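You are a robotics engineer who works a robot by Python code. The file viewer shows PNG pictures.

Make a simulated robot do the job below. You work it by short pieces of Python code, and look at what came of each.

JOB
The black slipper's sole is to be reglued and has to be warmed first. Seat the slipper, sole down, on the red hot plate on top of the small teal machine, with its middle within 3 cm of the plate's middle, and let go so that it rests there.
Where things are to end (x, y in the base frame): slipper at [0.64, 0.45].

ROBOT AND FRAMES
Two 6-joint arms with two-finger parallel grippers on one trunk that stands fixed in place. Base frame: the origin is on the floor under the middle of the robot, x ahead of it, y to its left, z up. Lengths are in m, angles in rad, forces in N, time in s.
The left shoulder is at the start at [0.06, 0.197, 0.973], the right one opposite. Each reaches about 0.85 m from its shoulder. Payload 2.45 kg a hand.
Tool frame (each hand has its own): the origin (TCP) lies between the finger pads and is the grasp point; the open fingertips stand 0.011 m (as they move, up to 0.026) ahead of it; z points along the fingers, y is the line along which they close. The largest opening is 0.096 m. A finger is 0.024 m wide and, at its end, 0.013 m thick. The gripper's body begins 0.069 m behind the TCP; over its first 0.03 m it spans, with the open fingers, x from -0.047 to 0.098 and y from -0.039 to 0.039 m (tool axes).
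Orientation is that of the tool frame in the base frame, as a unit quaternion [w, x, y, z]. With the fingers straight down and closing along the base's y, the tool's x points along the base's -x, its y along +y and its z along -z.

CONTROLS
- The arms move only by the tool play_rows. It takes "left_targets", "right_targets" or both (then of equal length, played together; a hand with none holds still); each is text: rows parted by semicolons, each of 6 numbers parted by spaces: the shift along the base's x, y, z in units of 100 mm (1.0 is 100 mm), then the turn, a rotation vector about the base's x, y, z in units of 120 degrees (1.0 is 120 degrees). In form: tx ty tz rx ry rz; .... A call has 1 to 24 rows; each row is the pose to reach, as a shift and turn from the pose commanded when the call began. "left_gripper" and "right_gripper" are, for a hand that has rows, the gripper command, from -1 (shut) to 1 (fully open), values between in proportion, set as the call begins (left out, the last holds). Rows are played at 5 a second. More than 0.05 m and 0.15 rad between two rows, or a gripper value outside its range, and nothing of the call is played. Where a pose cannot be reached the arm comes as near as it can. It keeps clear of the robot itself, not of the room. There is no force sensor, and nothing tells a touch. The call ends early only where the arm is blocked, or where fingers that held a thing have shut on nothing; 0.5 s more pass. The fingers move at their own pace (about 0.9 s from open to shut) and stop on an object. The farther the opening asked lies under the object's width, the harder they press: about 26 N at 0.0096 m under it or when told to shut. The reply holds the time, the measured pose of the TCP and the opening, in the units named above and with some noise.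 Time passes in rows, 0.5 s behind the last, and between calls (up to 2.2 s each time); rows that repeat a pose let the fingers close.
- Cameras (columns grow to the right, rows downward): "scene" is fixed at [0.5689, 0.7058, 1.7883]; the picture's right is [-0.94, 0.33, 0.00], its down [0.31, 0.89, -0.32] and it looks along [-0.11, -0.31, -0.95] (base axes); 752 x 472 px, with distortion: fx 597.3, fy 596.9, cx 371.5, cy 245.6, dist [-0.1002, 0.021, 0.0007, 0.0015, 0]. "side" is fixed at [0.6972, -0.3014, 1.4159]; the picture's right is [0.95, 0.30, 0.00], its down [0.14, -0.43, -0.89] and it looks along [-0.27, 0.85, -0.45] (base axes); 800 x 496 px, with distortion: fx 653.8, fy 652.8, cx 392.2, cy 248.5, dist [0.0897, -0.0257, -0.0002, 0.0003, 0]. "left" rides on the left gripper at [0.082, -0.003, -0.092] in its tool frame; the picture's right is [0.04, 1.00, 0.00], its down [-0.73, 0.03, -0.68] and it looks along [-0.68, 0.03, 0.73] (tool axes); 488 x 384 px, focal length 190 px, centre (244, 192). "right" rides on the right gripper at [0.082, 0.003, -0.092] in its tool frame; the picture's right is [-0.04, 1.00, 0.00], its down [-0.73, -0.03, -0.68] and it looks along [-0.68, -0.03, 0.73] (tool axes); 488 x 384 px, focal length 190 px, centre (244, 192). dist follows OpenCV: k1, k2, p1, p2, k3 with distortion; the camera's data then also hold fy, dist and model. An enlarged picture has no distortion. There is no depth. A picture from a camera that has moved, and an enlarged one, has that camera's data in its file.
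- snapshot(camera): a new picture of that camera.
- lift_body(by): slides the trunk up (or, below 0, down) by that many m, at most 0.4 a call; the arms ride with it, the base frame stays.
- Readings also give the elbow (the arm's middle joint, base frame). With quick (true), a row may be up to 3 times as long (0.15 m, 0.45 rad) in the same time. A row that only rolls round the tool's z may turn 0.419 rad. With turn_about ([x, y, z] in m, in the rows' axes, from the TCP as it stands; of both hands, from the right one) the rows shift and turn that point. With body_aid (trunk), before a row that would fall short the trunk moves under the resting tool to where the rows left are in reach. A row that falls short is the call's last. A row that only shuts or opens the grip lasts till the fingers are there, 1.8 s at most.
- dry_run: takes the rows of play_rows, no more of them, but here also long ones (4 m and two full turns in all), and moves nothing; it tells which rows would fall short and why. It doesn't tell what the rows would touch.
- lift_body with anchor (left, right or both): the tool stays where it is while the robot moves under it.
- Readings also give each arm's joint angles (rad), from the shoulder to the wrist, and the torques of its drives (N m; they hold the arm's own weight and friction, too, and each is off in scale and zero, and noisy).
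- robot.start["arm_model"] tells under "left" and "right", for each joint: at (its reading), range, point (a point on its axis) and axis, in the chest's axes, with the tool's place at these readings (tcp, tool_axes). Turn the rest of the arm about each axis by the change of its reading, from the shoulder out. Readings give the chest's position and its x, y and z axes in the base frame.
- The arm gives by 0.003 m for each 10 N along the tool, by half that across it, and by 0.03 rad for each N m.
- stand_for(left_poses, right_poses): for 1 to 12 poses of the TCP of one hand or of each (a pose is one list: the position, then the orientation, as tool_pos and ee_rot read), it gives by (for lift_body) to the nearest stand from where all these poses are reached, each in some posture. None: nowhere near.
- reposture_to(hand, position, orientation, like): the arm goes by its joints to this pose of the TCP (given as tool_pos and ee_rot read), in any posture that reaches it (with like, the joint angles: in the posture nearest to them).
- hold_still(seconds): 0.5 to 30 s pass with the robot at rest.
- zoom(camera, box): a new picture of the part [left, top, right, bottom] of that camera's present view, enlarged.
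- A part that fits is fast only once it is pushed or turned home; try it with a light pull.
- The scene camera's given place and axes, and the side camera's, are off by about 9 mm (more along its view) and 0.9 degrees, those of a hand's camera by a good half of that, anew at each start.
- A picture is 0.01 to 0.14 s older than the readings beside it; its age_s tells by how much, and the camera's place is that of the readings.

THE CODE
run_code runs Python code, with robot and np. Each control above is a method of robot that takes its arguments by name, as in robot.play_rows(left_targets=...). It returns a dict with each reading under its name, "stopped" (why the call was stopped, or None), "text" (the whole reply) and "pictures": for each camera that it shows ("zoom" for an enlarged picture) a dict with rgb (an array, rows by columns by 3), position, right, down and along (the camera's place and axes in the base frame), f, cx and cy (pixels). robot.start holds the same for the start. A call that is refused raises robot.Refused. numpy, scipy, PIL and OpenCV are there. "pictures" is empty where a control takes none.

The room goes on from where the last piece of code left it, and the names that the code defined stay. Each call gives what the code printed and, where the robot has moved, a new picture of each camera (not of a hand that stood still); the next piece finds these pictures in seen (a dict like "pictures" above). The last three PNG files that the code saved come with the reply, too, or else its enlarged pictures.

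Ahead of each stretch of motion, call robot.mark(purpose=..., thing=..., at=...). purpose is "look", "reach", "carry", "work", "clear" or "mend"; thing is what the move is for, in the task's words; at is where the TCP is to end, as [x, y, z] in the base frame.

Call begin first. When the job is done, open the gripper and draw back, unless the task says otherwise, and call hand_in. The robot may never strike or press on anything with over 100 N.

Request:
begin()

```text
The code runs in /workdir/runs/start0.
clock: 0.0
left_tool_pos: [0.3227, 0.3562, 1.1002]
left_ee_rot: [0.0, -0.001, 1.0, 0.001]
left_opening: 0.0961
left_joint angles: [0.112, -0.168, 0.0, 1.693, -0.349, 1.574, -0.119]
left_joint torques: [-1.31, -4.97, 0.16, -5.42, 0.0, 0.09, 0.11]
left_elbow: [0.0409, 0.3108, 1.2896]
right_tool_pos: [0.4316, 0.073, 1.0978]
right_ee_rot: [0.0, 0.0, 1.0, 0.0]
right_opening: 0.0958
right_joint angles: [-0.785, 0.684, 0.0, 1.019, -0.246, 1.688, 0.789]
right_joint torques: [-4.26, -14.5, 1.71, -6.19, 0.17, 0.03, 0.13]
right_elbow: [0.2304, -0.1198, 1.2533]
trunk travel left (down, up): [-0.448, 0.142]
chest position: [0.0009, -0.0003, 0.9713]
chest axes: [[1.0, 0.0, -0.0004], [0.0, 1.0, 0.0], [0.0004, 0.0, 1.0]]
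at 0 s; pictures: scene, right, left, side
```

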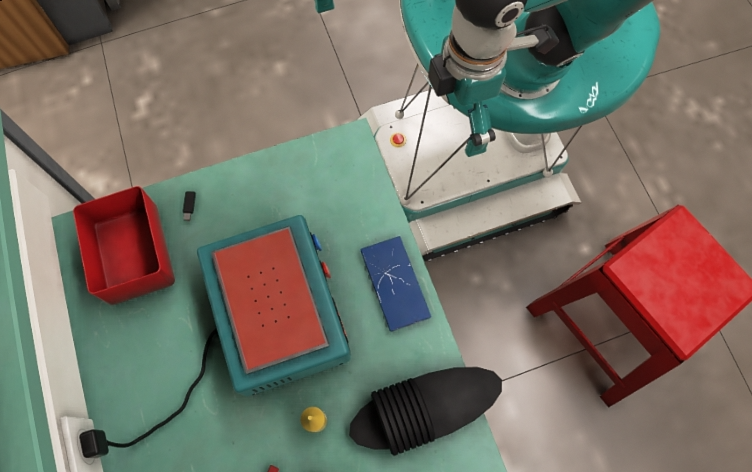

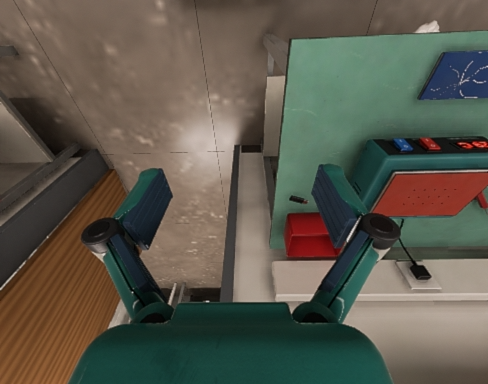

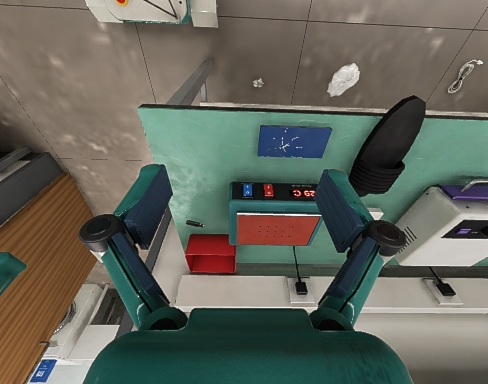

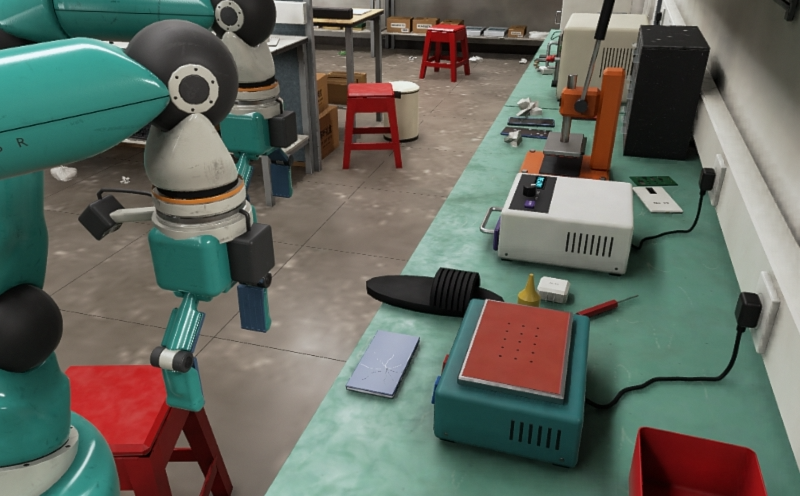

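```python
import cv2, pprint
from PIL import Image
print(robot.start.keys())
pprint.pprint(robot.start['arm_model'])
for k,p in robot.start['pictures'].items():
    print(k,{a:b for a,b in p.items() if a!='rgb'})
z1=robot.zoom(camera='scene',box=[320,330,520,472])
z2=robot.zoom(camera='side',box=[350,240,530,350])
z3=robot.zoom(camera='left',box=[325,80,455,210])
for z in (z1,z2,z3):
    p=z['pictures']['zoom']; print({a:b for a,b in p.items() if a!='rgb'}, p['rgb'].shape)
```

```text
dict_keys(['stopped', 'text', 'clock', 'left_tool_pos', 'left_ee_rot', 'left_opening', 'left_joint angles', 'left_joint torques', 'left_elbow', 'right_tool_pos', 'right_ee_rot', 'right_opening', 'right_joint angles', 'right_joint torques', 'right_elbow', 'trunk travel left (down, up)', 'chest position', 'chest axes', 'pictures', 'arm_model'])
{'left': {'at': [0.11135, -0.16685, 0.0, 1.69332, -0.34889, 1.57411, -0.11956],
          'axis': [[-0.0004, 0.3429, 0.9394],
                   [-0.1109, 0.9336, -0.3408],
                   [0.0, 0.0, 0.0],
                   [-0.1109, 0.9336, -0.3408],
                   [-0.9929, -0.1194, -0.004],
                   [-0.1194, 0.9928, 0.0012],
                   [-0.0005, -0.0013, 1.0]],
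          'point': [[0.0597, 0.1429, -0.147],
                    [0.0596, 0.1972, 0.0015],
                    [0.043, 0.2294, 0.0952],
                    [0.039, 0.3102, 0.318],
                    [0.128, 0.3331, 0.3517],
                    [0.3206, 0.3563, 0.3525],
                    [0.3206, 0.3564, 0.2825]],
          'range': [[-2.25147, 2.25147],
                    [-1.46608, 2.05949],
                    [0.0, 0.0],
                    [0.03491, 2.56563],
                    [-2.86234, 2.86234],
                    [-2.00713, 2.00713],
                    [-3.00197, 3.00197]],
          'slides': [False, False, False, False, False, False, False],
          'tcp': [0.3207, 0.3566, 0.1309],
          'tool_axes': [[-1.0, -0.0002, -0.0005],
                        [-0.0002, 1.0, 0.0013],
                        [0.0005, 0.0013, -1.0]]},
 'right': {'at': [-0.78627, 0.68469, 0.0, 1.01875, -0.24627, 1.68721, 0.78837],
           'axis': [[0.0004, 0.3429, -0.9394],
                    [-0.7078, 0.6637, 0.242],
                    [0.0, 0.0, 0.0],
                    [-0.7078, 0.6637, 0.242],
                    [0.7003, 0.7043, 0.1166],
                    [-0.7092, 0.7051, -0.0001],
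                    [0.0003, 0.0002, -1.0]],
           'point': [[0.0597, -0.143, -0.147],
                     [0.0596, -0.1972, 0.0015],
                     [0.1044, -0.1817, 0.09],
                     [0.2285, -0.1194, 0.2822],
                     [0.2957, -0.0641, 0.327],
                     [0.4315, 0.0725, 0.3496],
                     [0.4315, 0.0725, 0.2796]],
           'range': [[-2.25147, 2.25147],
                     [-1.46608, 2.05949],
                     [0.0, 0.0],
                     [0.03491, 2.56563],
                     [-2.86234, 2.86234],
                     [-2.00713, 2.00713],
                     [-3.00197, 3.00197]],
           'slides': [False, False, False, False, False, False, False],
           'tcp': [0.4316, 0.0726, 0.128],
           'tool_axes': [[-1.0, 0.0, -0.0003],
                         [0.0, 1.0, 0.0002],
                         [0.0003, 0.0002, -1.0]]}}
scene {'position': array([0.5689, 0.7058, 1.7883]), 'right': array([-0.9436,  0.331 ,  0.    ]), 'down': array([ 0.313 ,  0.8925, -0.3247]), 'along': array([-0.1075, -0.3064, -0.9458]), 'f': 597.3, 'cx': 371.5, 'cy': 245.6, 'fy': 596.9, 'dist': array([-0.1002,  0.021 ,  0.0007,  0.0015,  0.    ]), 'model': 'radial', 'age_s': 0.115}
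right {'position': array([0.3509, 0.0769, 1.1905]), 'right': array([0.0383, 0.9993, 0.    ]), 'down': array([ 0.7345, -0.0281,  0.678 ]), 'along': array([ 0.6776, -0.0259, -0.735 ]), 'f': 190.2, 'cx': 244.0, 'cy': 192.0, 'age_s': 0.112}
left {'position': array([0.2394, 0.353 , 1.1932]), 'right': array([-3.890e-02,  9.993e-01,  6.000e-04]), 'down': array([0.7342, 0.0282, 0.6783]), 'along': array([ 0.6778,  0.0268, -0.7348]), 'f': 190.2, 'cx': 244.0, 'cy': 192.0, 'age_s': 0.119}
side {'position': array([ 0.6972, -0.3014,  1.4159]), 'right': array([0.9524, 0.305 , 0.    ]), 'down': array([ 0.1386, -0.4327, -0.8908]), 'along': array([-0.2717,  0.8484, -0.4543]), 'f': 653.8, 'cx': 392.2, 'cy': 248.5, 'fy': 652.8, 'dist': array([ 0.0897, -0.0257, -0.0002,  0.0003,  0.    ]), 'model': 'radial', 'age_s': 0.13}
{'position': array([0.5689, 0.7058, 1.7883]), 'right': array([-0.9436,  0.331 ,  0.    ]), 'down': array([ 0.313 ,  0.8925, -0.3247]), 'along': array([-0.1075, -0.3064, -0.9458]), 'f': 1925.3, 'cx': 216.7, 'cy': -272.9, 'age_s': 0.115} (472, 752, 3)
{'position': array([ 0.6972, -0.3014,  1.4159]), 'right': array([0.9524, 0.305 , 0.    ]), 'down': array([ 0.1386, -0.4327, -0.8908]), 'along': array([-0.2717,  0.8484, -0.4543]), 'f': 2915.1, 'cx': 188.1, 'cy': 42.5, 'age_s': 0.13} (499, 800, 3)
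{'position': array([0.2394, 0.353 , 1.1932]), 'right': array([-3.890e-02,  9.993e-01,  6.000e-04]), 'down': array([0.7342, 0.0282, 0.6783]), 'along': array([ 0.6778,  0.0268, -0.7348]), 'f': 561.9, 'cx': -187.3, 'cy': 330.8, 'age_s': 0.119} (384, 488, 3)
at 0 s; pictures: 002_zoom.png, 003_zoom.png, 004_zoom.png
```

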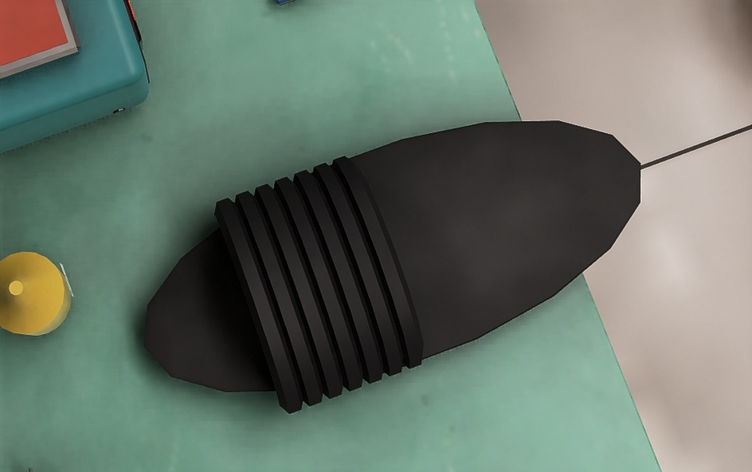

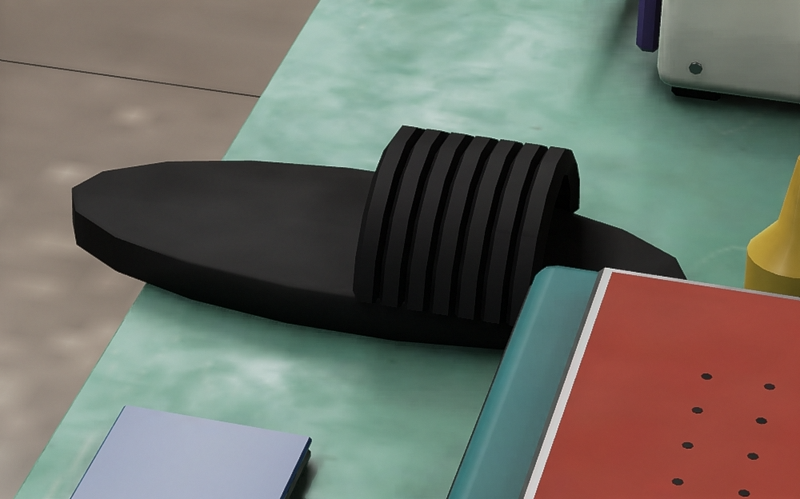

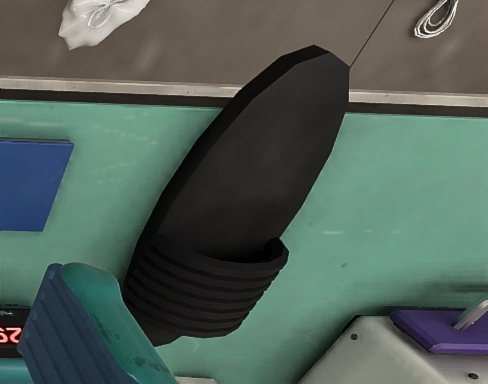

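```python
S=robot.start['pictures']
Z1=z1['pictures']['zoom'];Z2=z2['pictures']['zoom'];Z3=z3['pictures']['zoom']
def ray(c,uv):
    fy=c.get('fy',c['f'])
    if 'dist' in c:
        K=np.array([[c['f'],0,c['cx']],[0,fy,c['cy']],[0,0,1]])
        x,y=cv2.undistortPoints(np.array([[uv]],float),K,np.array(c['dist'],float))[0,0]
    else: x,y=(uv[0]-c['cx'])/c['f'],(uv[1]-c['cy'])/fy
    d=np.array(c['right'])*x+np.array(c['down'])*y+np.array(c['along'])
    return np.array(c['position']),d/np.linalg.norm(d)
def atz(c,uv,z):
    o,d=ray(c,uv);return o+d*(z-o[2])/d[2]
def tri(*obs):
    A=np.zeros((3,3));b=np.zeros(3);R=[ray(*o) for o in obs]
    for o,d in R:
        M=np.eye(3)-np.outer(d,d);A+=M;b+=M@o
    p=np.linalg.solve(A,b)
    return p,[round(float(np.linalg.norm(np.cross(p-o,d))),4) for o,d in R]
def proj(c,P):
    P=np.atleast_2d(P)-np.array(c['position'])
    q=P@np.array([c['right'],c['down'],c['along']]).T
    K=np.array([[c['f'],0,c['cx']],[0,c.get('fy',c['f']),c['cy']],[0,0,1]])
    return cv2.projectPoints(q,np.zeros(3),np.zeros(3),K,np.array(c.get('dist',np.zeros(5)),float))[0][:,0]
np.set_printoptions(precision=4,suppress=True)
def bright(p,name,g=0.5):
    Image.fromarray((255*(p['rgb']/255.)**g).astype(np.uint8)).save(name)
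Z4=robot.zoom(camera='scene',box=[130,205,430,400])['pictures']['zoom']
Z5=robot.zoom(camera='side',box=[330,285,620,475])['pictures']['zoom']
Z6=robot.zoom(camera='left',box=[200,110,370,260])['pictures']['zoom']
```

```text
at 0 s; pictures: 005_zoom.png, 006_zoom.png, 007_zoom.png
```

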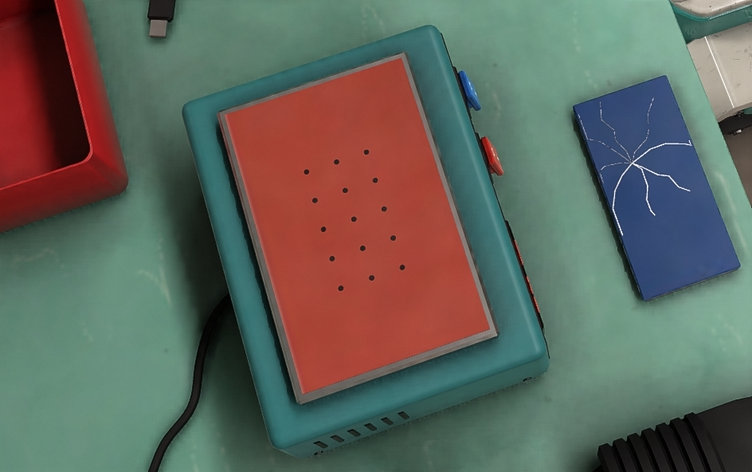

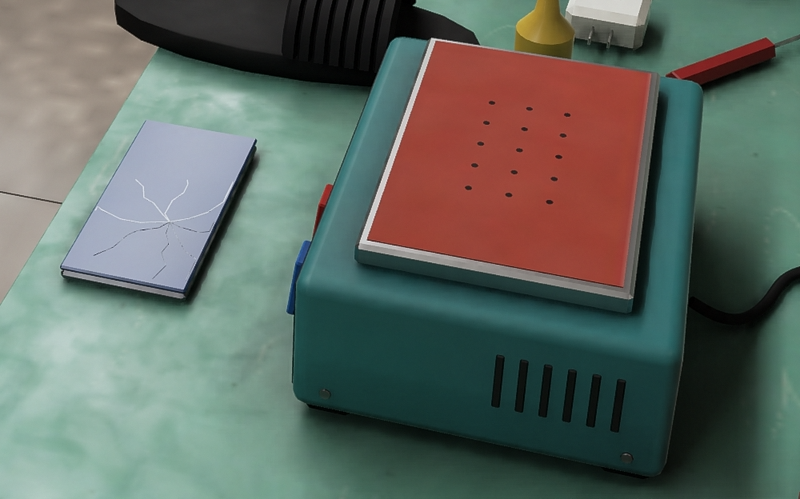

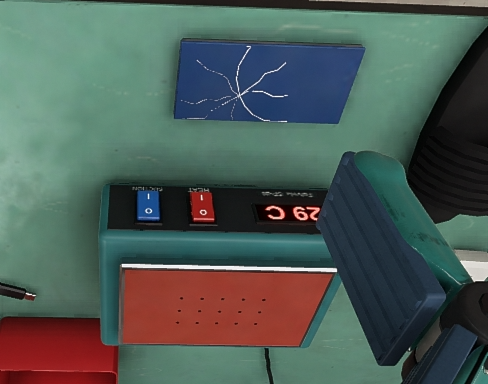

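```python
pts={
'pc':[(Z4,(353.7,219)),(Z5,(519.3,150)),(Z6,(220.5,311.5))],
'p_-x-y':[(Z4,(402,57)),(Z5,(367,240)),(Z6,(123,269))],
'p_+x-y':[(Z4,(224,114)),(Z5,(625,287)),(Z6,(122,343))],
'p_+x+y':[(Z4,(304,394)),(Z5,(652,73)),(Z6,(300,346))],
'p_-x+y':[(Z4,(491,328)),(Z5,(436,41)),(Z6,(332,273))],
'ph_-x-y':[(Z4,(666,75)),(Z5,(61,267)),(Z6,(181,42))],
'ph_+x-y':[(Z4,(574,105)),(Z5,(184,293)),(Z6,(174,118))],
'ph_+x+y':[(Z4,(645,299)),(Z5,(256,139)),(Z6,(337,123))],
'ph_-x+y':[(Z4,(740,265)),(Z5,(145,121)),(Z6,(365,47))],
'crack':[(Z4,(632,163)),(Z5,(169,222)),(Z6,(240,95))],
'heelA':[(Z1,(641,165)),(Z2,(74,211)),(Z3,(329,52))],
'heelB':[(Z1,(640,203)),(Z2,(72,188)),(Z3,(350,68))],
}
for k,o in pts.items():
    print(k,*tri(*o),'|',tri(*o[:2])[0],tri(o[0],o[2])[0],tri(o[1],o[2])[0])
bright(Z1,'a.png');bright(Z2,'b.png');bright(Z3,'c.png')
```

```text
pc [0.6408 0.4472 0.9042] [0.0042, 0.0037, 0.0031] | [0.6411 0.4447 0.9043] [0.6432 0.448  0.9044] [0.6384 0.4487 0.9037]
p_-x-y [0.5812 0.3501 0.9037] [0.0025, 0.0017, 0.0019] | [0.5815 0.3485 0.9047] [0.5826 0.3501 0.9029] [0.5798 0.3514 0.9032]
p_+x-y [0.7016 0.3508 0.9055] [0.0041, 0.0033, 0.0021] | [0.7018 0.3491 0.9066] [0.7049 0.3506 0.9038] [0.6989 0.3521 0.905 ]
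p_+x+y [0.7001 0.5434 0.904 ] [0.0046, 0.0043, 0.0029] | [0.7005 0.5414 0.9035] [0.7028 0.5444 0.9045] [0.6972 0.5441 0.9039]
p_-x+y [0.5799 0.5421 0.9022] [0.0032, 0.0028, 0.0025] | [0.5803 0.5403 0.9018] [0.5814 0.5429 0.9028] [0.5781 0.5431 0.902 ]
ph_-x-y [0.4054 0.3915 0.8134] [0.0019, 0.0005, 0.0021] | [0.406  0.39   0.8142] [0.405  0.3918 0.8152] [0.4051 0.3934 0.8115]
ph_+x-y [0.4762 0.3915 0.8136] [0.0023, 0.0008, 0.0026] | [0.4767 0.3895 0.8144] [0.4761 0.392  0.815 ] [0.4757 0.3936 0.8118]
ph_+x+y [0.4751 0.5412 0.8133] [0.0019, 0.0017, 0.0017] | [0.4753 0.5401 0.8129] [0.4759 0.5417 0.8139] [0.4742 0.5421 0.8129]
ph_-x+y [0.4039 0.541  0.8121] [0.0021, 0.0016, 0.0025] | [0.4043 0.5394 0.8118] [0.4043 0.5414 0.814 ] [0.403  0.5431 0.8106]
crack [0.4504 0.4468 0.8141] [0.0025, 0.0014, 0.0027] | [0.451  0.4447 0.8146] [0.4508 0.4472 0.8152] [0.4495 0.4488 0.8126]
heelA [0.3358 0.6777 0.8114] [0.0014, 0.005, 0.0057] | [0.3341 0.6766 0.8064] [0.3366 0.6771 0.8201] [0.336  0.6823 0.8078]
heelB [0.3395 0.6916 0.816 ] [0.0045, 0.0117, 0.0084] | [0.335  0.6919 0.8072] [0.3447 0.6939 0.8228] [0.3379 0.683  0.8229]
at 0 s; pictures: a.png, b.png, c.png
```

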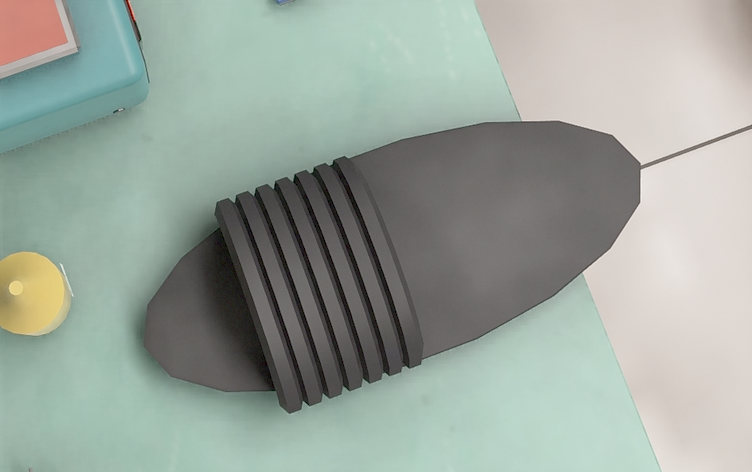

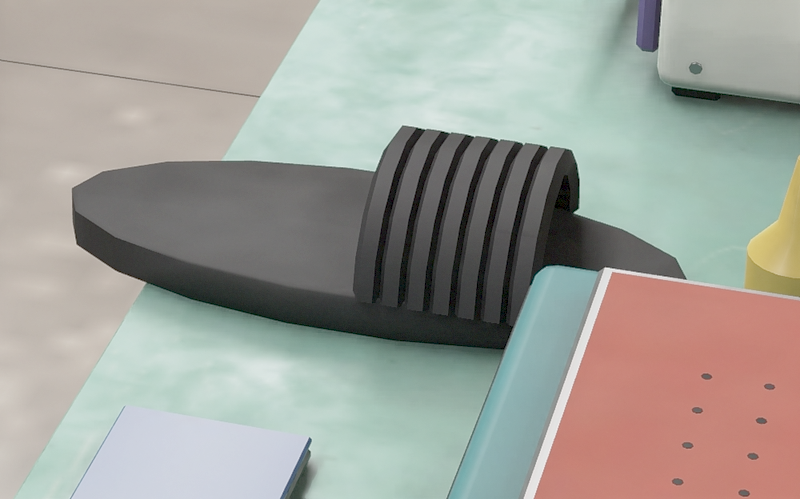

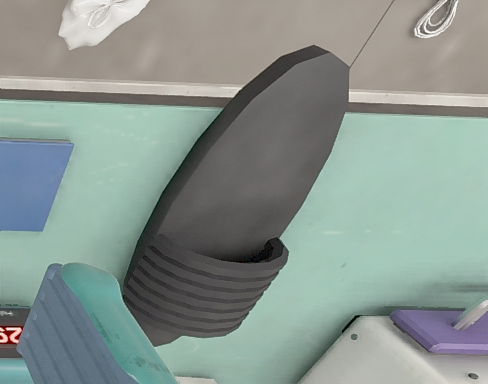

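```python
out=[(641,165),(612,134),(559,121),(486,123),(403,139),(218,231),(183,256),(147,305),(145,345),(171,377),(224,391),(475,340),(553,296),(611,248),(640,203)]
for u in out: print(u,atz(Z1,u,0.822))
print('strap')
for z in (0.83,0.85,0.865,0.875):
    print(z,[atz(Z1,u,z)[:2] for u in [(216,204),(347,156),(422,363),(290,413),(245,312),(385,257)]])
print('table edge')
for u in [(474,0),(521,120),(584,275),(660,470)]: print(atz(Z1,u,0.803))
for u in [(320,0),(223,160),(145,285),(15,498)]: print(atz(Z2,u,0.803))
Z7=robot.zoom(camera='scene',box=[340,370,465,465])['pictures']['zoom']
Z8=robot.zoom(camera='side',box=[390,250,523,333])['pictures']['zoom']
Z9=robot.zoom(camera='left',box=[340,135,420,200])['pictures']['zoom']
bright(Z7,'a.png');bright(Z8,'b.png');bright(Z9,'c.png')
```

```text
(641, 165) [0.3374 0.6769 0.822 ]
(612, 134) [0.345  0.6583 0.822 ]
(559, 121) [0.3673 0.6438 0.822 ]
(486, 123) [0.4018 0.6327 0.822 ]
(403, 139) [0.4434 0.6264 0.822 ]
(218, 231) [0.5443 0.6378 0.822 ]
(183, 256) [0.5642 0.6432 0.822 ]
(147, 305) [0.588 0.659 0.822]
(145, 345) [0.5948 0.6761 0.822 ]
(171, 377) [0.5877 0.6939 0.822 ]
(224, 391) [0.566  0.7082 0.822 ]
(475, 340) [0.4451 0.7262 0.822 ]
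(553, 296) [0.4021 0.7198 0.822 ]
(611, 248) [0.3669 0.7085 0.822 ]
(640, 203) [0.3451 0.6935 0.822 ]
strap
0.83 [array([0.5412, 0.626 ]), array([0.4732, 0.6256]), array([0.4736, 0.7273]), array([0.5401, 0.7276]), array([0.5448, 0.6779]), array([0.4728, 0.6763])]
0.85 [array([0.5418, 0.6277]), array([0.4752, 0.6273]), array([0.4756, 0.7269]), array([0.5407, 0.7272]), array([0.5453, 0.6785]), array([0.4748, 0.677 ])]
0.865 [array([0.5422, 0.6289]), array([0.4767, 0.6286]), array([0.4771, 0.7266]), array([0.5411, 0.7268]), array([0.5457, 0.6789]), array([0.4763, 0.6774])]
0.875 [array([0.5425, 0.6298]), array([0.4777, 0.6294]), array([0.4781, 0.7263]), array([0.5414, 0.7266]), array([0.5459, 0.6792]), array([0.4773, 0.6777])]
table edge
[0.3809 0.571  0.803 ]
[0.3812 0.6358 0.803 ]
[0.3806 0.716  0.803 ]
[0.3812 0.8108 0.803 ]
[0.3769 0.9048 0.803 ]
[0.3787 0.7421 0.803 ]
[0.3791 0.6357 0.803 ]
[0.3806 0.4862 0.803 ]
at 0 s; pictures: a.png, b.png, c.png
```

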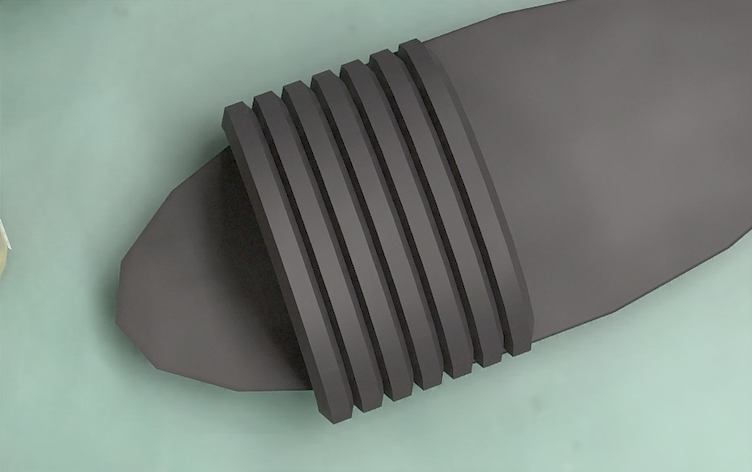

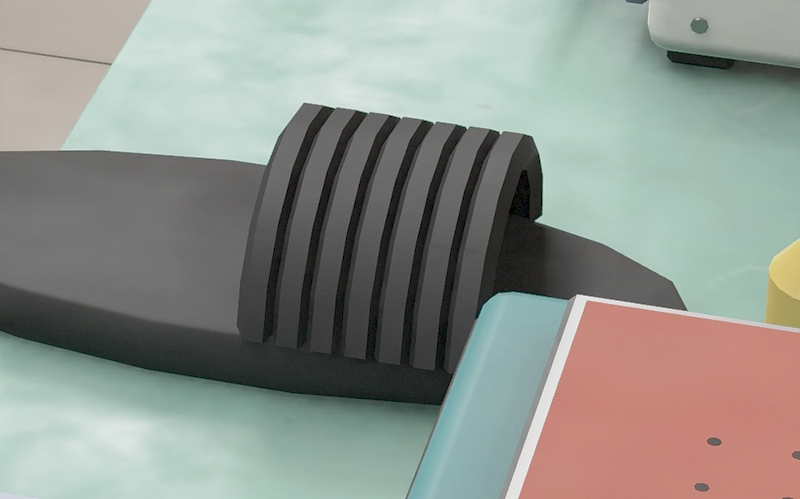

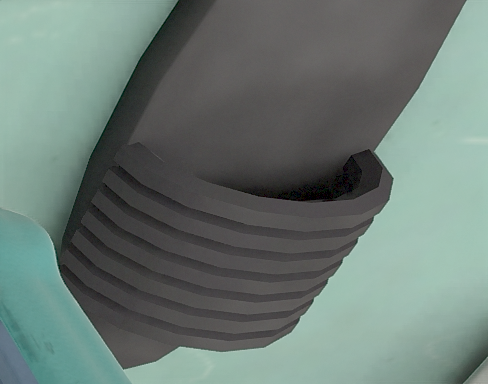

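```python
def atx(c,uv,x):
    o,d=ray(c,uv);return o+d*(x-o[0])/d[0]
def aty(c,uv,y):
    o,d=ray(c,uv);return o+d*(y-o[1])/d[1]
print('left cam, rear face')
for u in [(135,143),(113,165),(160,192),(210,213),(270,226),(330,228),(370,218),(388,200),(393,177),(370,150),(352,157),(343,169),(348,187),(325,199),(280,200),(230,188)]: print(u,atx(Z9,u,0.474))
print('side')
for u in [(238,330),(243,262),(262,178),(282,133),(304,103)]: print(u,atx(Z8,u,0.472),aty(Z8,u,0.68))
for u in [(531,135),(541,165),(542,214),(524,170),(503,132)]: print(u,atx(Z8,u,0.542),aty(Z8,u,0.70))
from scipy.spatial.transform import Rotation as Rot
def quat(R):
    q=R.as_quat();return [q[3],q[0],q[1],q[2]]
def rot(q): return Rot.from_quat([q[1],q[2],q[3],q[0]])
R0=rot([0,0,1,0])
p0=np.array(robot.start['left_tool_pos'])
def rowtxt(rows): return '; '.join(' '.join('%.5f'%v for v in r) for r in rows)
for s in (90,-90):
    rows=[list((np.array(p)-p0)*10)+[0,0,a/120] for p,a in [([0.51,0.678,0.96],s),([0.51,0.678,0.86],s),([0.51,0.678,1.0],s),([0.64,0.49,1.0],0),([0.64,0.49,0.96],0),([0.64,0.40,0.96],0)]]
    print(robot.dry_run(left_targets=rowtxt(rows))['text'])
```

```text
left cam, rear face
(135, 143) [0.474  0.6376 0.8144]
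(113, 165) [0.474  0.6214 0.8307]
(160, 192) [0.474  0.6315 0.8479]
(210, 213) [0.474  0.6442 0.8604]
(270, 226) [0.474  0.6628 0.8673]
(330, 228) [0.474  0.685  0.8674]
(370, 218) [0.474  0.7042 0.8604]
(388, 200) [0.474  0.7186 0.8484]
(393, 177) [0.474  0.7305 0.8326]
(370, 150) [0.474  0.7332 0.8137]
(352, 157) [0.474  0.7224 0.8193]
(343, 169) [0.474  0.7135 0.8282]
(348, 187) [0.474  0.7079 0.8405]
(325, 199) [0.474 0.694 0.849]
(280, 200) [0.474  0.6758 0.8506]
(230, 188) [0.474  0.6604 0.8438]
side
(238, 330) [0.472  0.6058 0.8343] [0.4536 0.68   0.7867]
(243, 262) [0.472  0.6092 0.8544] [0.4545 0.68   0.8107]
(262, 178) [0.472  0.6282 0.8708] [0.4595 0.68   0.8404]
(282, 133) [0.472  0.6505 0.8734] [0.465  0.68   0.8565]
(304, 103) [0.472  0.6767 0.8694] [0.4712 0.68   0.8676]
(531, 135) [0.542  0.6552 0.8821] [0.5347 0.7    0.8571]
(541, 165) [0.542  0.6765 0.861 ] [0.5383 0.7    0.8477]
(542, 214) [0.542  0.6845 0.8403] [0.5396 0.7    0.8313]
(524, 170) [0.542  0.6473 0.8752] [0.5334 0.7    0.8451]
(503, 132) [0.542  0.6089 0.9076] [0.5265 0.7    0.8567]
left hand would fall short: row 1, 2, 3, 4, 5, 6 (row 1: the arm is stretched; short by 0.091 m and 0.349 rad; the last pose is in reach with the trunk moved by 0.1 m; with body_aid the robot looks for a place from which the rows are in reach)
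left hand would fall short: row 1, 2, 3, 4, 5, 6 (row 1: the arm is stretched; short by 0.091 m and 0.349 rad; the last pose is in reach with the trunk moved by 0.1 m; with body_aid the robot looks for a place from which the rows are in reach)
at 0 s; pictures: scene, side
```

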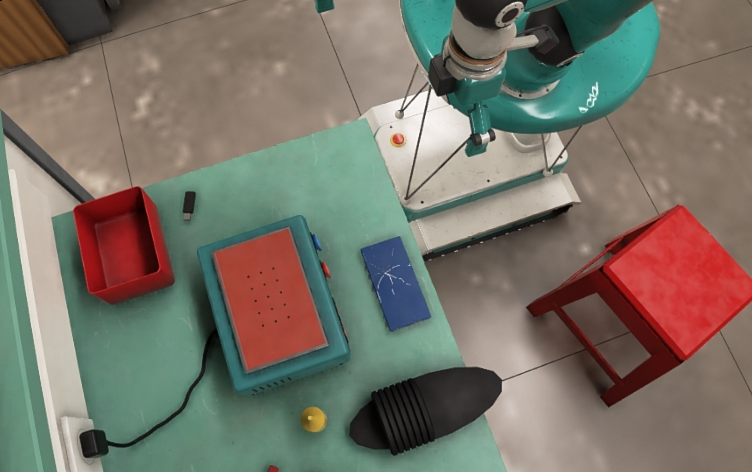

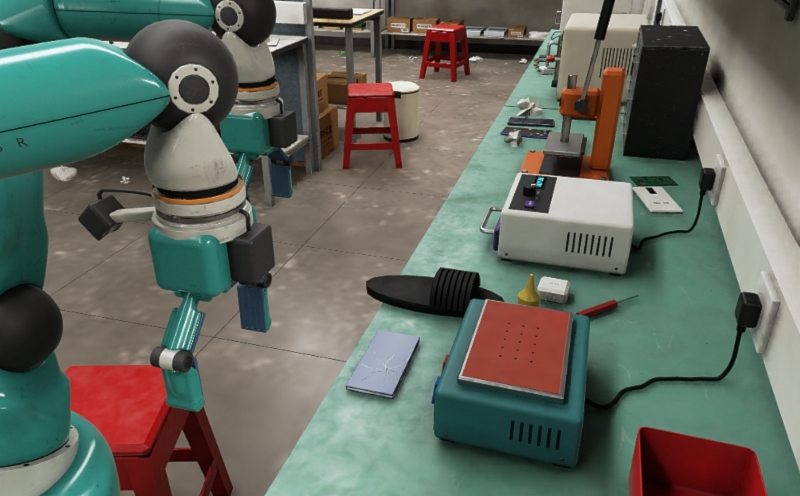

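```python
def mkrow(p,R,pc,Rc): return list((np.array(p)-pc)*10)+list((R*Rc.inv()).as_rotvec()/np.radians(120))
Rz=lambda a:Rot.from_euler('z',a,degrees=True)
Rx=lambda a:Rot.from_euler('x',a,degrees=True)
G=np.array([0.509,0.679,0.854])
for th in (18,22,25,30):
    Rg=Rx(th)*Rz(90)*R0; zt=Rg.apply([0,0,1]); Rp=Rz(-90)*Rg
    L=[(G-0.08*zt,Rg),(G,Rg),(G+[0,-0.01,0.04],Rg),(G+[-0.015,-0.03,0.13],Rg),([0.58,0.54,1.0],Rz(-45)*Rg),([0.641,0.404,0.99],Rp),([0.641,0.404,0.955],Rp)]
    print(th,robot.dry_run(left_targets=rowtxt([mkrow(p,R,p0,R0) for p,R in L]))['text'])
print('machine',atz(Z4,(548,368),0.885),atz(Z4,(436,27),0.885),atz(Z4,(275,447),0.885))
print('bottle',tri((S['scene'],(312,419)),(S['side'],(531,274))))
```

```text
18 every row is in reach
22 every row is in reach
25 every row is in reach
30 every row is in reach
machine [0.5568 0.5737 0.885 ] [0.5551 0.3275 0.885 ] [0.7331 0.5637 0.885 ]
bottle (array([0.6327, 0.639 , 0.9032]), [0.0037, 0.0037])
at 0 s; pictures: scene, side
```

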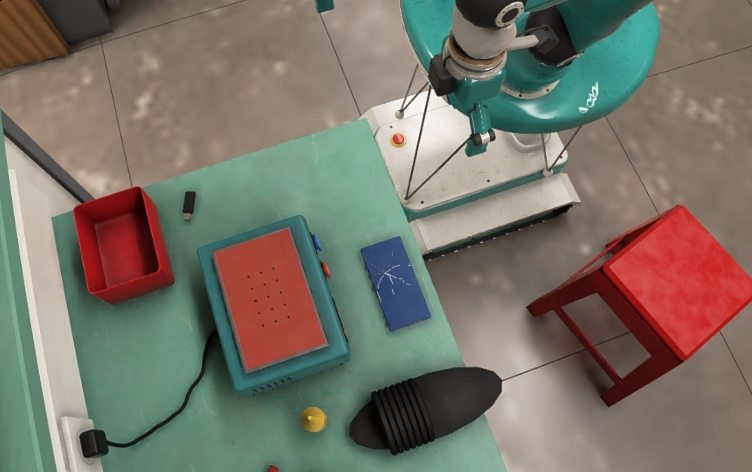

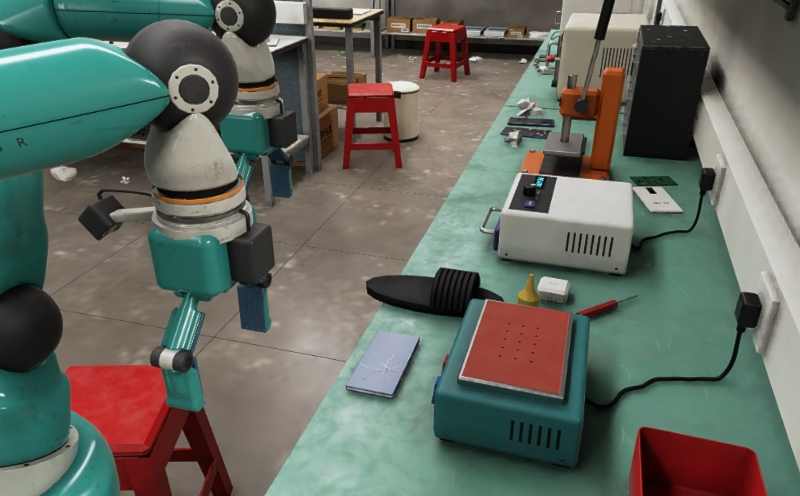

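```python
from scipy.special import comb
Rg=Rx(22)*Rz(90)*R0; zt=Rg.apply([0,0,1])
cur=[p0.copy(),rot(robot.start['left_ee_rot'])]
def bez(P,s):
    n=len(P)-1;return sum(comb(n,i)*s**i*(1-s)**(n-i)*np.array(p,float) for i,p in enumerate(P))
ease=lambda t:0.5-0.5*np.cos(np.pi*np.clip(t,0,1))
def slerp(A,B,s): return Rot.from_rotvec((B*A.inv()).as_rotvec()*s)*A
def path(ctrl,R,n):
    return [(bez([cur[0]]+ctrl,ease(i/n)),slerp(cur[1],R,ease(i/n))) for i in range(1,n+1)]
def steps(L):
    M=[tuple(cur)]+L
    return max(np.linalg.norm(b[0]-a[0]) for a,b in zip(M,M[1:])),max((b[1]*a[1].inv()).magnitude() for a,b in zip(M,M[1:]))
def txt(L): return rowtxt([mkrow(p,R,*cur) for p,R in L])
def play(L,g=None):
    kw={} if g is None else {'left_gripper':g}
    r=robot.play_rows(left_targets=txt(L),**kw)
    cur[0],cur[1]=np.array(L[-1][0]),L[-1][1]
    print(r['text']);return r
PG=G-0.07*zt
L=path([PG-0.09*zt,PG],Rg,18)
d=robot.dry_run(left_targets=txt(L))['text'];print(steps(L),d)
if 'every row' in d:
    robot.mark(purpose='reach',thing='black slipper',at=G.tolist())
    r=play(L,1)
print(PG)
```

```text
(np.float64(0.04025215416064395), 0.139344829509962) every row is in reach
clock: 4.6
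left_tool_pos: [0.5061, 0.6524, 0.921]
left_ee_rot: [0.137, -0.692, 0.696, 0.136]
left_opening: 0.0961
left_joint angles: [0.586, 0.742, 0.0, 0.777, -0.635, 1.23, 1.077]
left_joint torques: [-4.75, -18.6, 0.14, -6.09, -0.32, -0.1, 0.07]
left_elbow: [0.2685, 0.4075, 1.1352]
right_tool_pos: [0.4335, 0.0718, 1.0956]
right_ee_rot: [0.0, 0.0, 1.0, 0.0]
right_opening: 0.0958
right_joint angles: [-0.785, 0.686, 0.0, 1.018, -0.246, 1.688, 0.787]
right_joint torques: [-4.33, -14.63, 1.78, -6.18, 0.16, 0.0, 0.14]
right_elbow: [0.2304, -0.1198, 1.2533]
left joints allow a turn about the tool's z of: [4.014, -1.92]
trunk travel left (down, up): [-0.448, 0.142]
chest position: [0.001, -0.0003, 0.9714]
chest axes: [[1.0, 0.0, -0.0005], [0.0, 1.0, 0.0], [0.0005, 0.0, 1.0]]
[0.509  0.6528 0.9189]
at 5 s; pictures: scene, left, side
```

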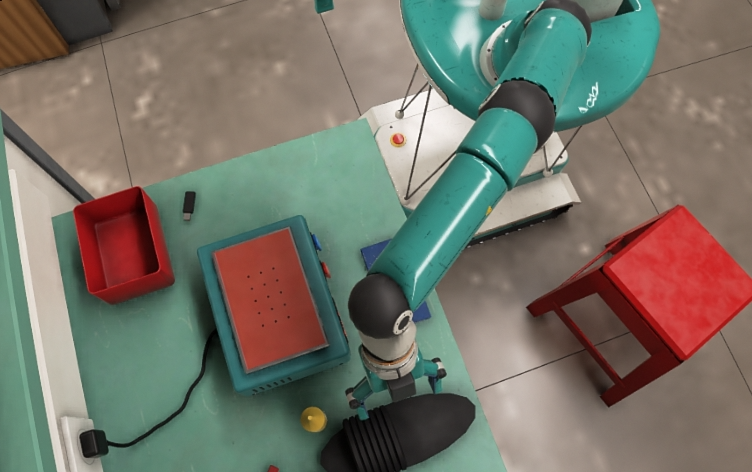

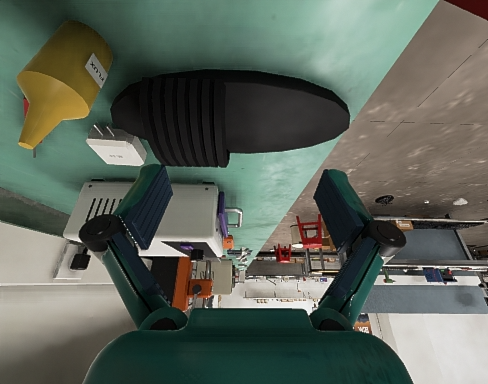

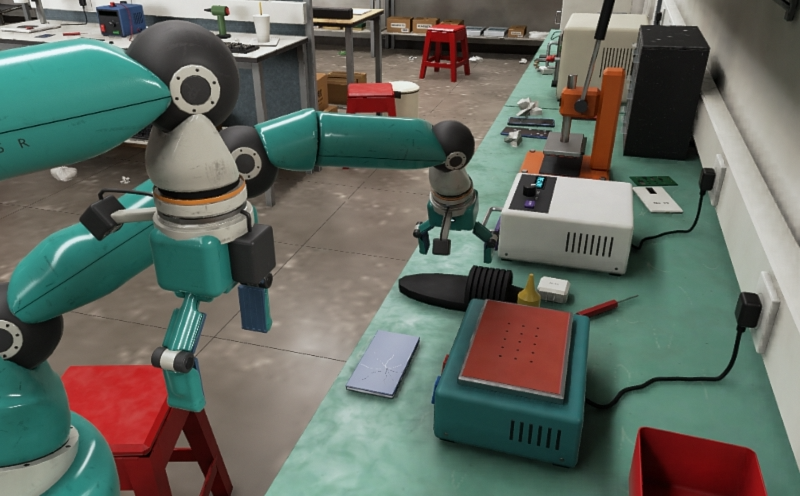

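```python
A1=robot.zoom(camera='scene',box=[305,360,485,472])['pictures']['zoom']
A2=robot.zoom(camera='side',box=[385,215,565,327])['pictures']['zoom']
A3=robot.zoom(camera='left',box=[95,30,365,230])['pictures']['zoom']
bright(A1,'a.png');bright(A2,'b.png');bright(A3,'c.png')
```

```text
at 5 s; pictures: a.png, b.png, c.png
```

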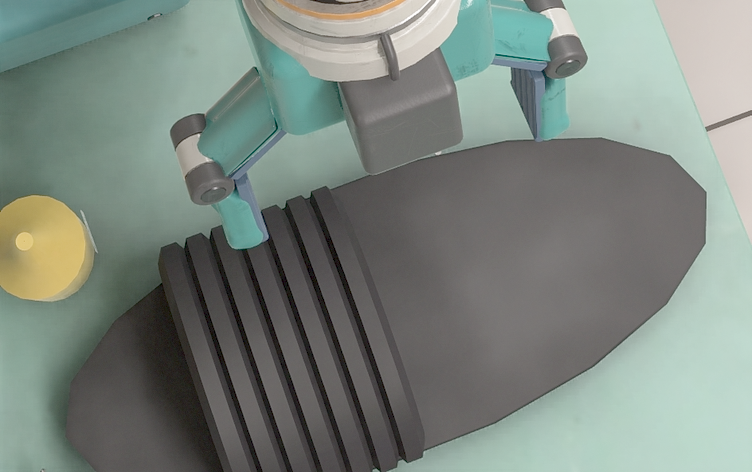

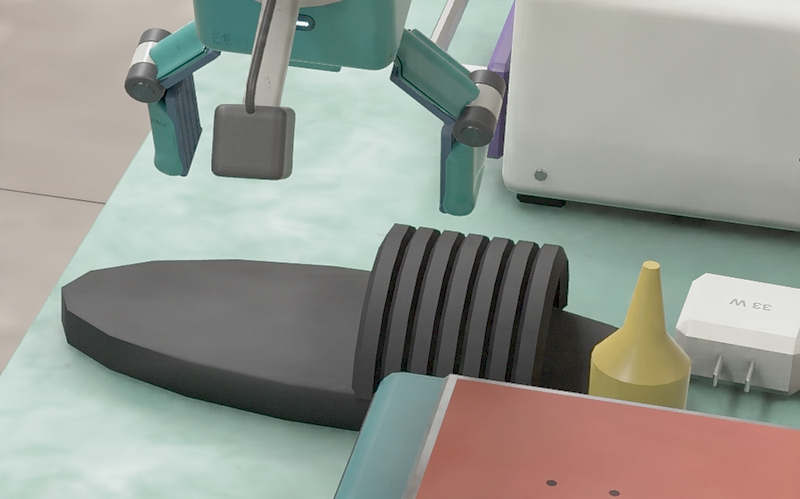

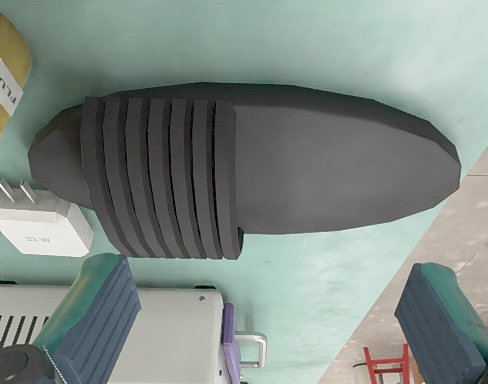

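```python
old=[(641,165),(612,134),(559,121),(183,256),(147,305),(145,345),(475,340),(553,296),(611,248),(640,203)]
new=[(707,193),(671,155),(603,137),(116,320),(70,382),(66,432),(495,423),(596,366),(669,302),(706,243)]
for a,b in zip(old,new): print(atz(A1,b,0.822),atz(A1,b,0.822)-atz(Z1,a,0.822))
print('heel',tri((A1,(707,193)),(A3,(456,148)),(A2,(65,309))),tri((A1,(706,243)),(A3,(461,171)),(A2,(61,287))))
print('bottle tip',tri((A1,(24,241)),(A2,(651,265)),(seen['left'],(25,146))))
print('bottle body',[atz(A1,u,0.86) for u in [(93,255),(45,301),(42,196)]])
print('finger tips',tri((A1,(553,135)),(A2,(172,174)),(A3,(431,264))),tri((A1,(248,245)),(A2,(457,212)),(A3,(108,254))))
print('expected',np.array(r['left_tool_pos'])+rot(r['left_ee_rot']).apply([[0,0.0545,0.011],[0,-0.0545,0.011]]))
def overlay(c,xs,yc,name,sc=2):
    im=(255*(c['rgb']/255.)**0.5).astype(np.uint8);im=cv2.resize(im,None,fx=sc,fy=sc)
    t=np.linspace(0,np.pi,19)
    for x in xs:
        P=np.c_[np.full_like(t,x),yc+0.054*np.cos(t),0.817+0.051*np.sin(t)]
        for i,u in enumerate(proj(c,P)): cv2.circle(im,tuple(int(v) for v in u*sc),3,(255,0,0) if i!=9 else (0,255,255),-1)
    Image.fromarray(im).save(name)
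for c,n in ((A1,'a.png'),(A2,'b.png'),(A3,'c.png')): overlay(c,(0.526,0.598),0.701,n,2 if c is A3 else 1)
```

```text
[0.393  0.7001 0.822 ] [0.0556 0.0232 0.    ]
[0.4006 0.6824 0.822 ] [0.0557 0.0241 0.    ]
[0.4228 0.6675 0.822 ] [0.0556 0.0237 0.    ]
[0.621  0.6692 0.822 ] [0.0568 0.026  0.    ]
[0.6441 0.6845 0.822 ] [0.0561 0.0254 0.    ]
[0.6508 0.7007 0.822 ] [0.0561 0.0246 0.    ]
[0.4993 0.7505 0.822 ] [0.0542 0.0244 0.    ]
[0.4564 0.7443 0.822 ] [0.0543 0.0245 0.    ]
[0.4219 0.7322 0.822 ] [0.055  0.0237 0.    ]
[0.4004 0.717  0.822 ] [0.0553 0.0235 0.    ]
heel (array([0.3904, 0.6975, 0.8013]), [0.0027, 0.0083, 0.0065]) (array([0.3884, 0.7114, 0.8049]), [0.0107, 0.0095, 0.0064])
bottle tip (array([0.6347, 0.6357, 0.9054]), [0.0041, 0.0049, 0.0013])
bottle body [array([0.6199, 0.6464, 0.86  ]), array([0.6412, 0.6559, 0.86  ]), array([0.6312, 0.6204, 0.86  ])]
finger tips (array([0.4459, 0.662 , 0.8991]), [0.0055, 0.0014, 0.0045]) (array([0.5638, 0.6595, 0.9021]), [0.0046, 0.0081, 0.0069])
expected [[0.4516 0.6569 0.9108]
 [0.5606 0.6562 0.9108]]
at 5 s; pictures: a.png, b.png, c.png
```

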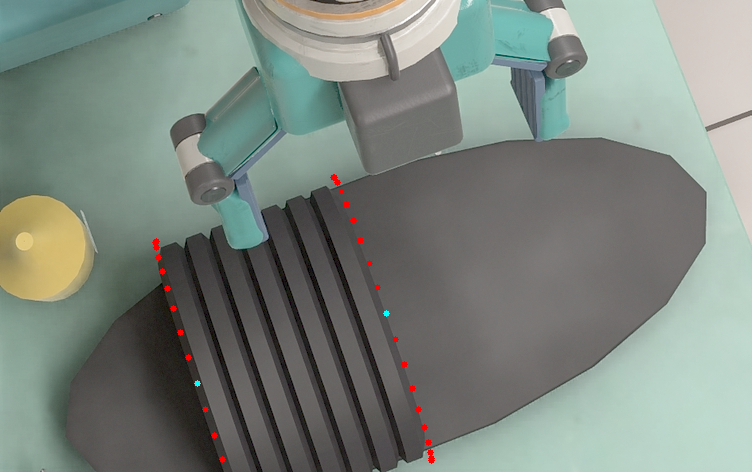

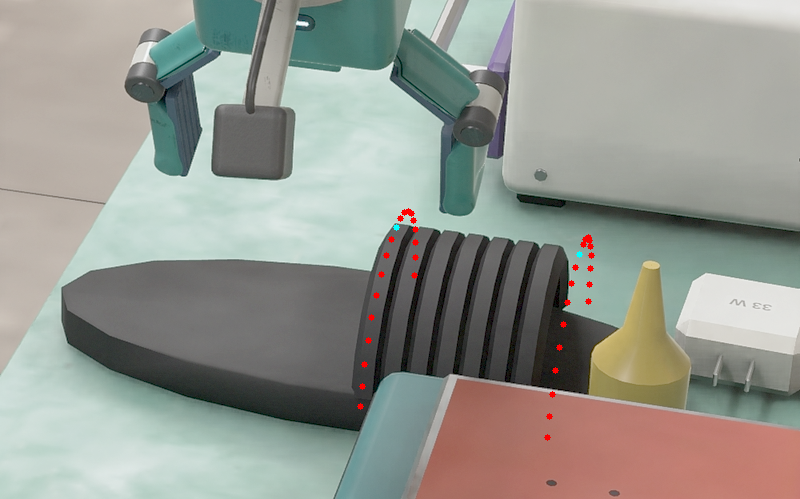

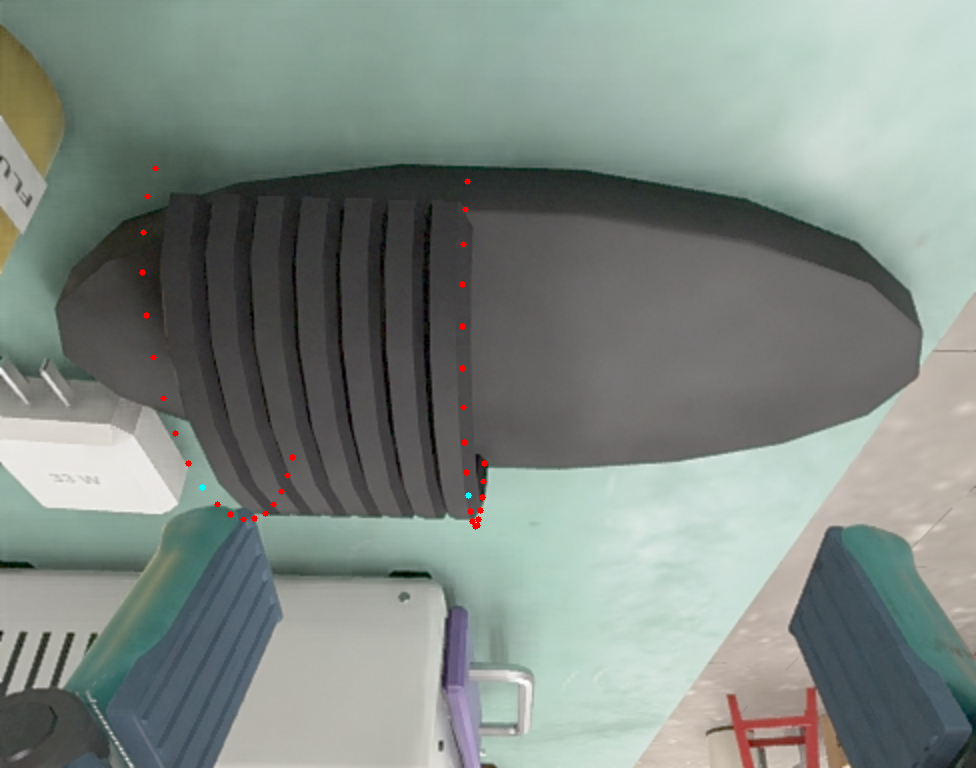

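```python
B1=robot.zoom(camera='left',box=[70,110,250,252])['pictures']['zoom']
B2=robot.zoom(camera='side',box=[470,195,640,310])['pictures']['zoom']
B3=robot.zoom(camera='right',box=[270,25,488,235])['pictures']['zoom']
def big(p,name,sc=2,g=0.7):
    Image.fromarray(cv2.resize((255*(p['rgb']/255.)**g).astype(np.uint8),None,fx=sc,fy=sc,interpolation=cv2.INTER_CUBIC)).save(name)
big(B1,'a.png');big(B2,'b.png',1);big(B3,'c.png')
```

```text
at 5 s; pictures: a.png, b.png, c.png
```

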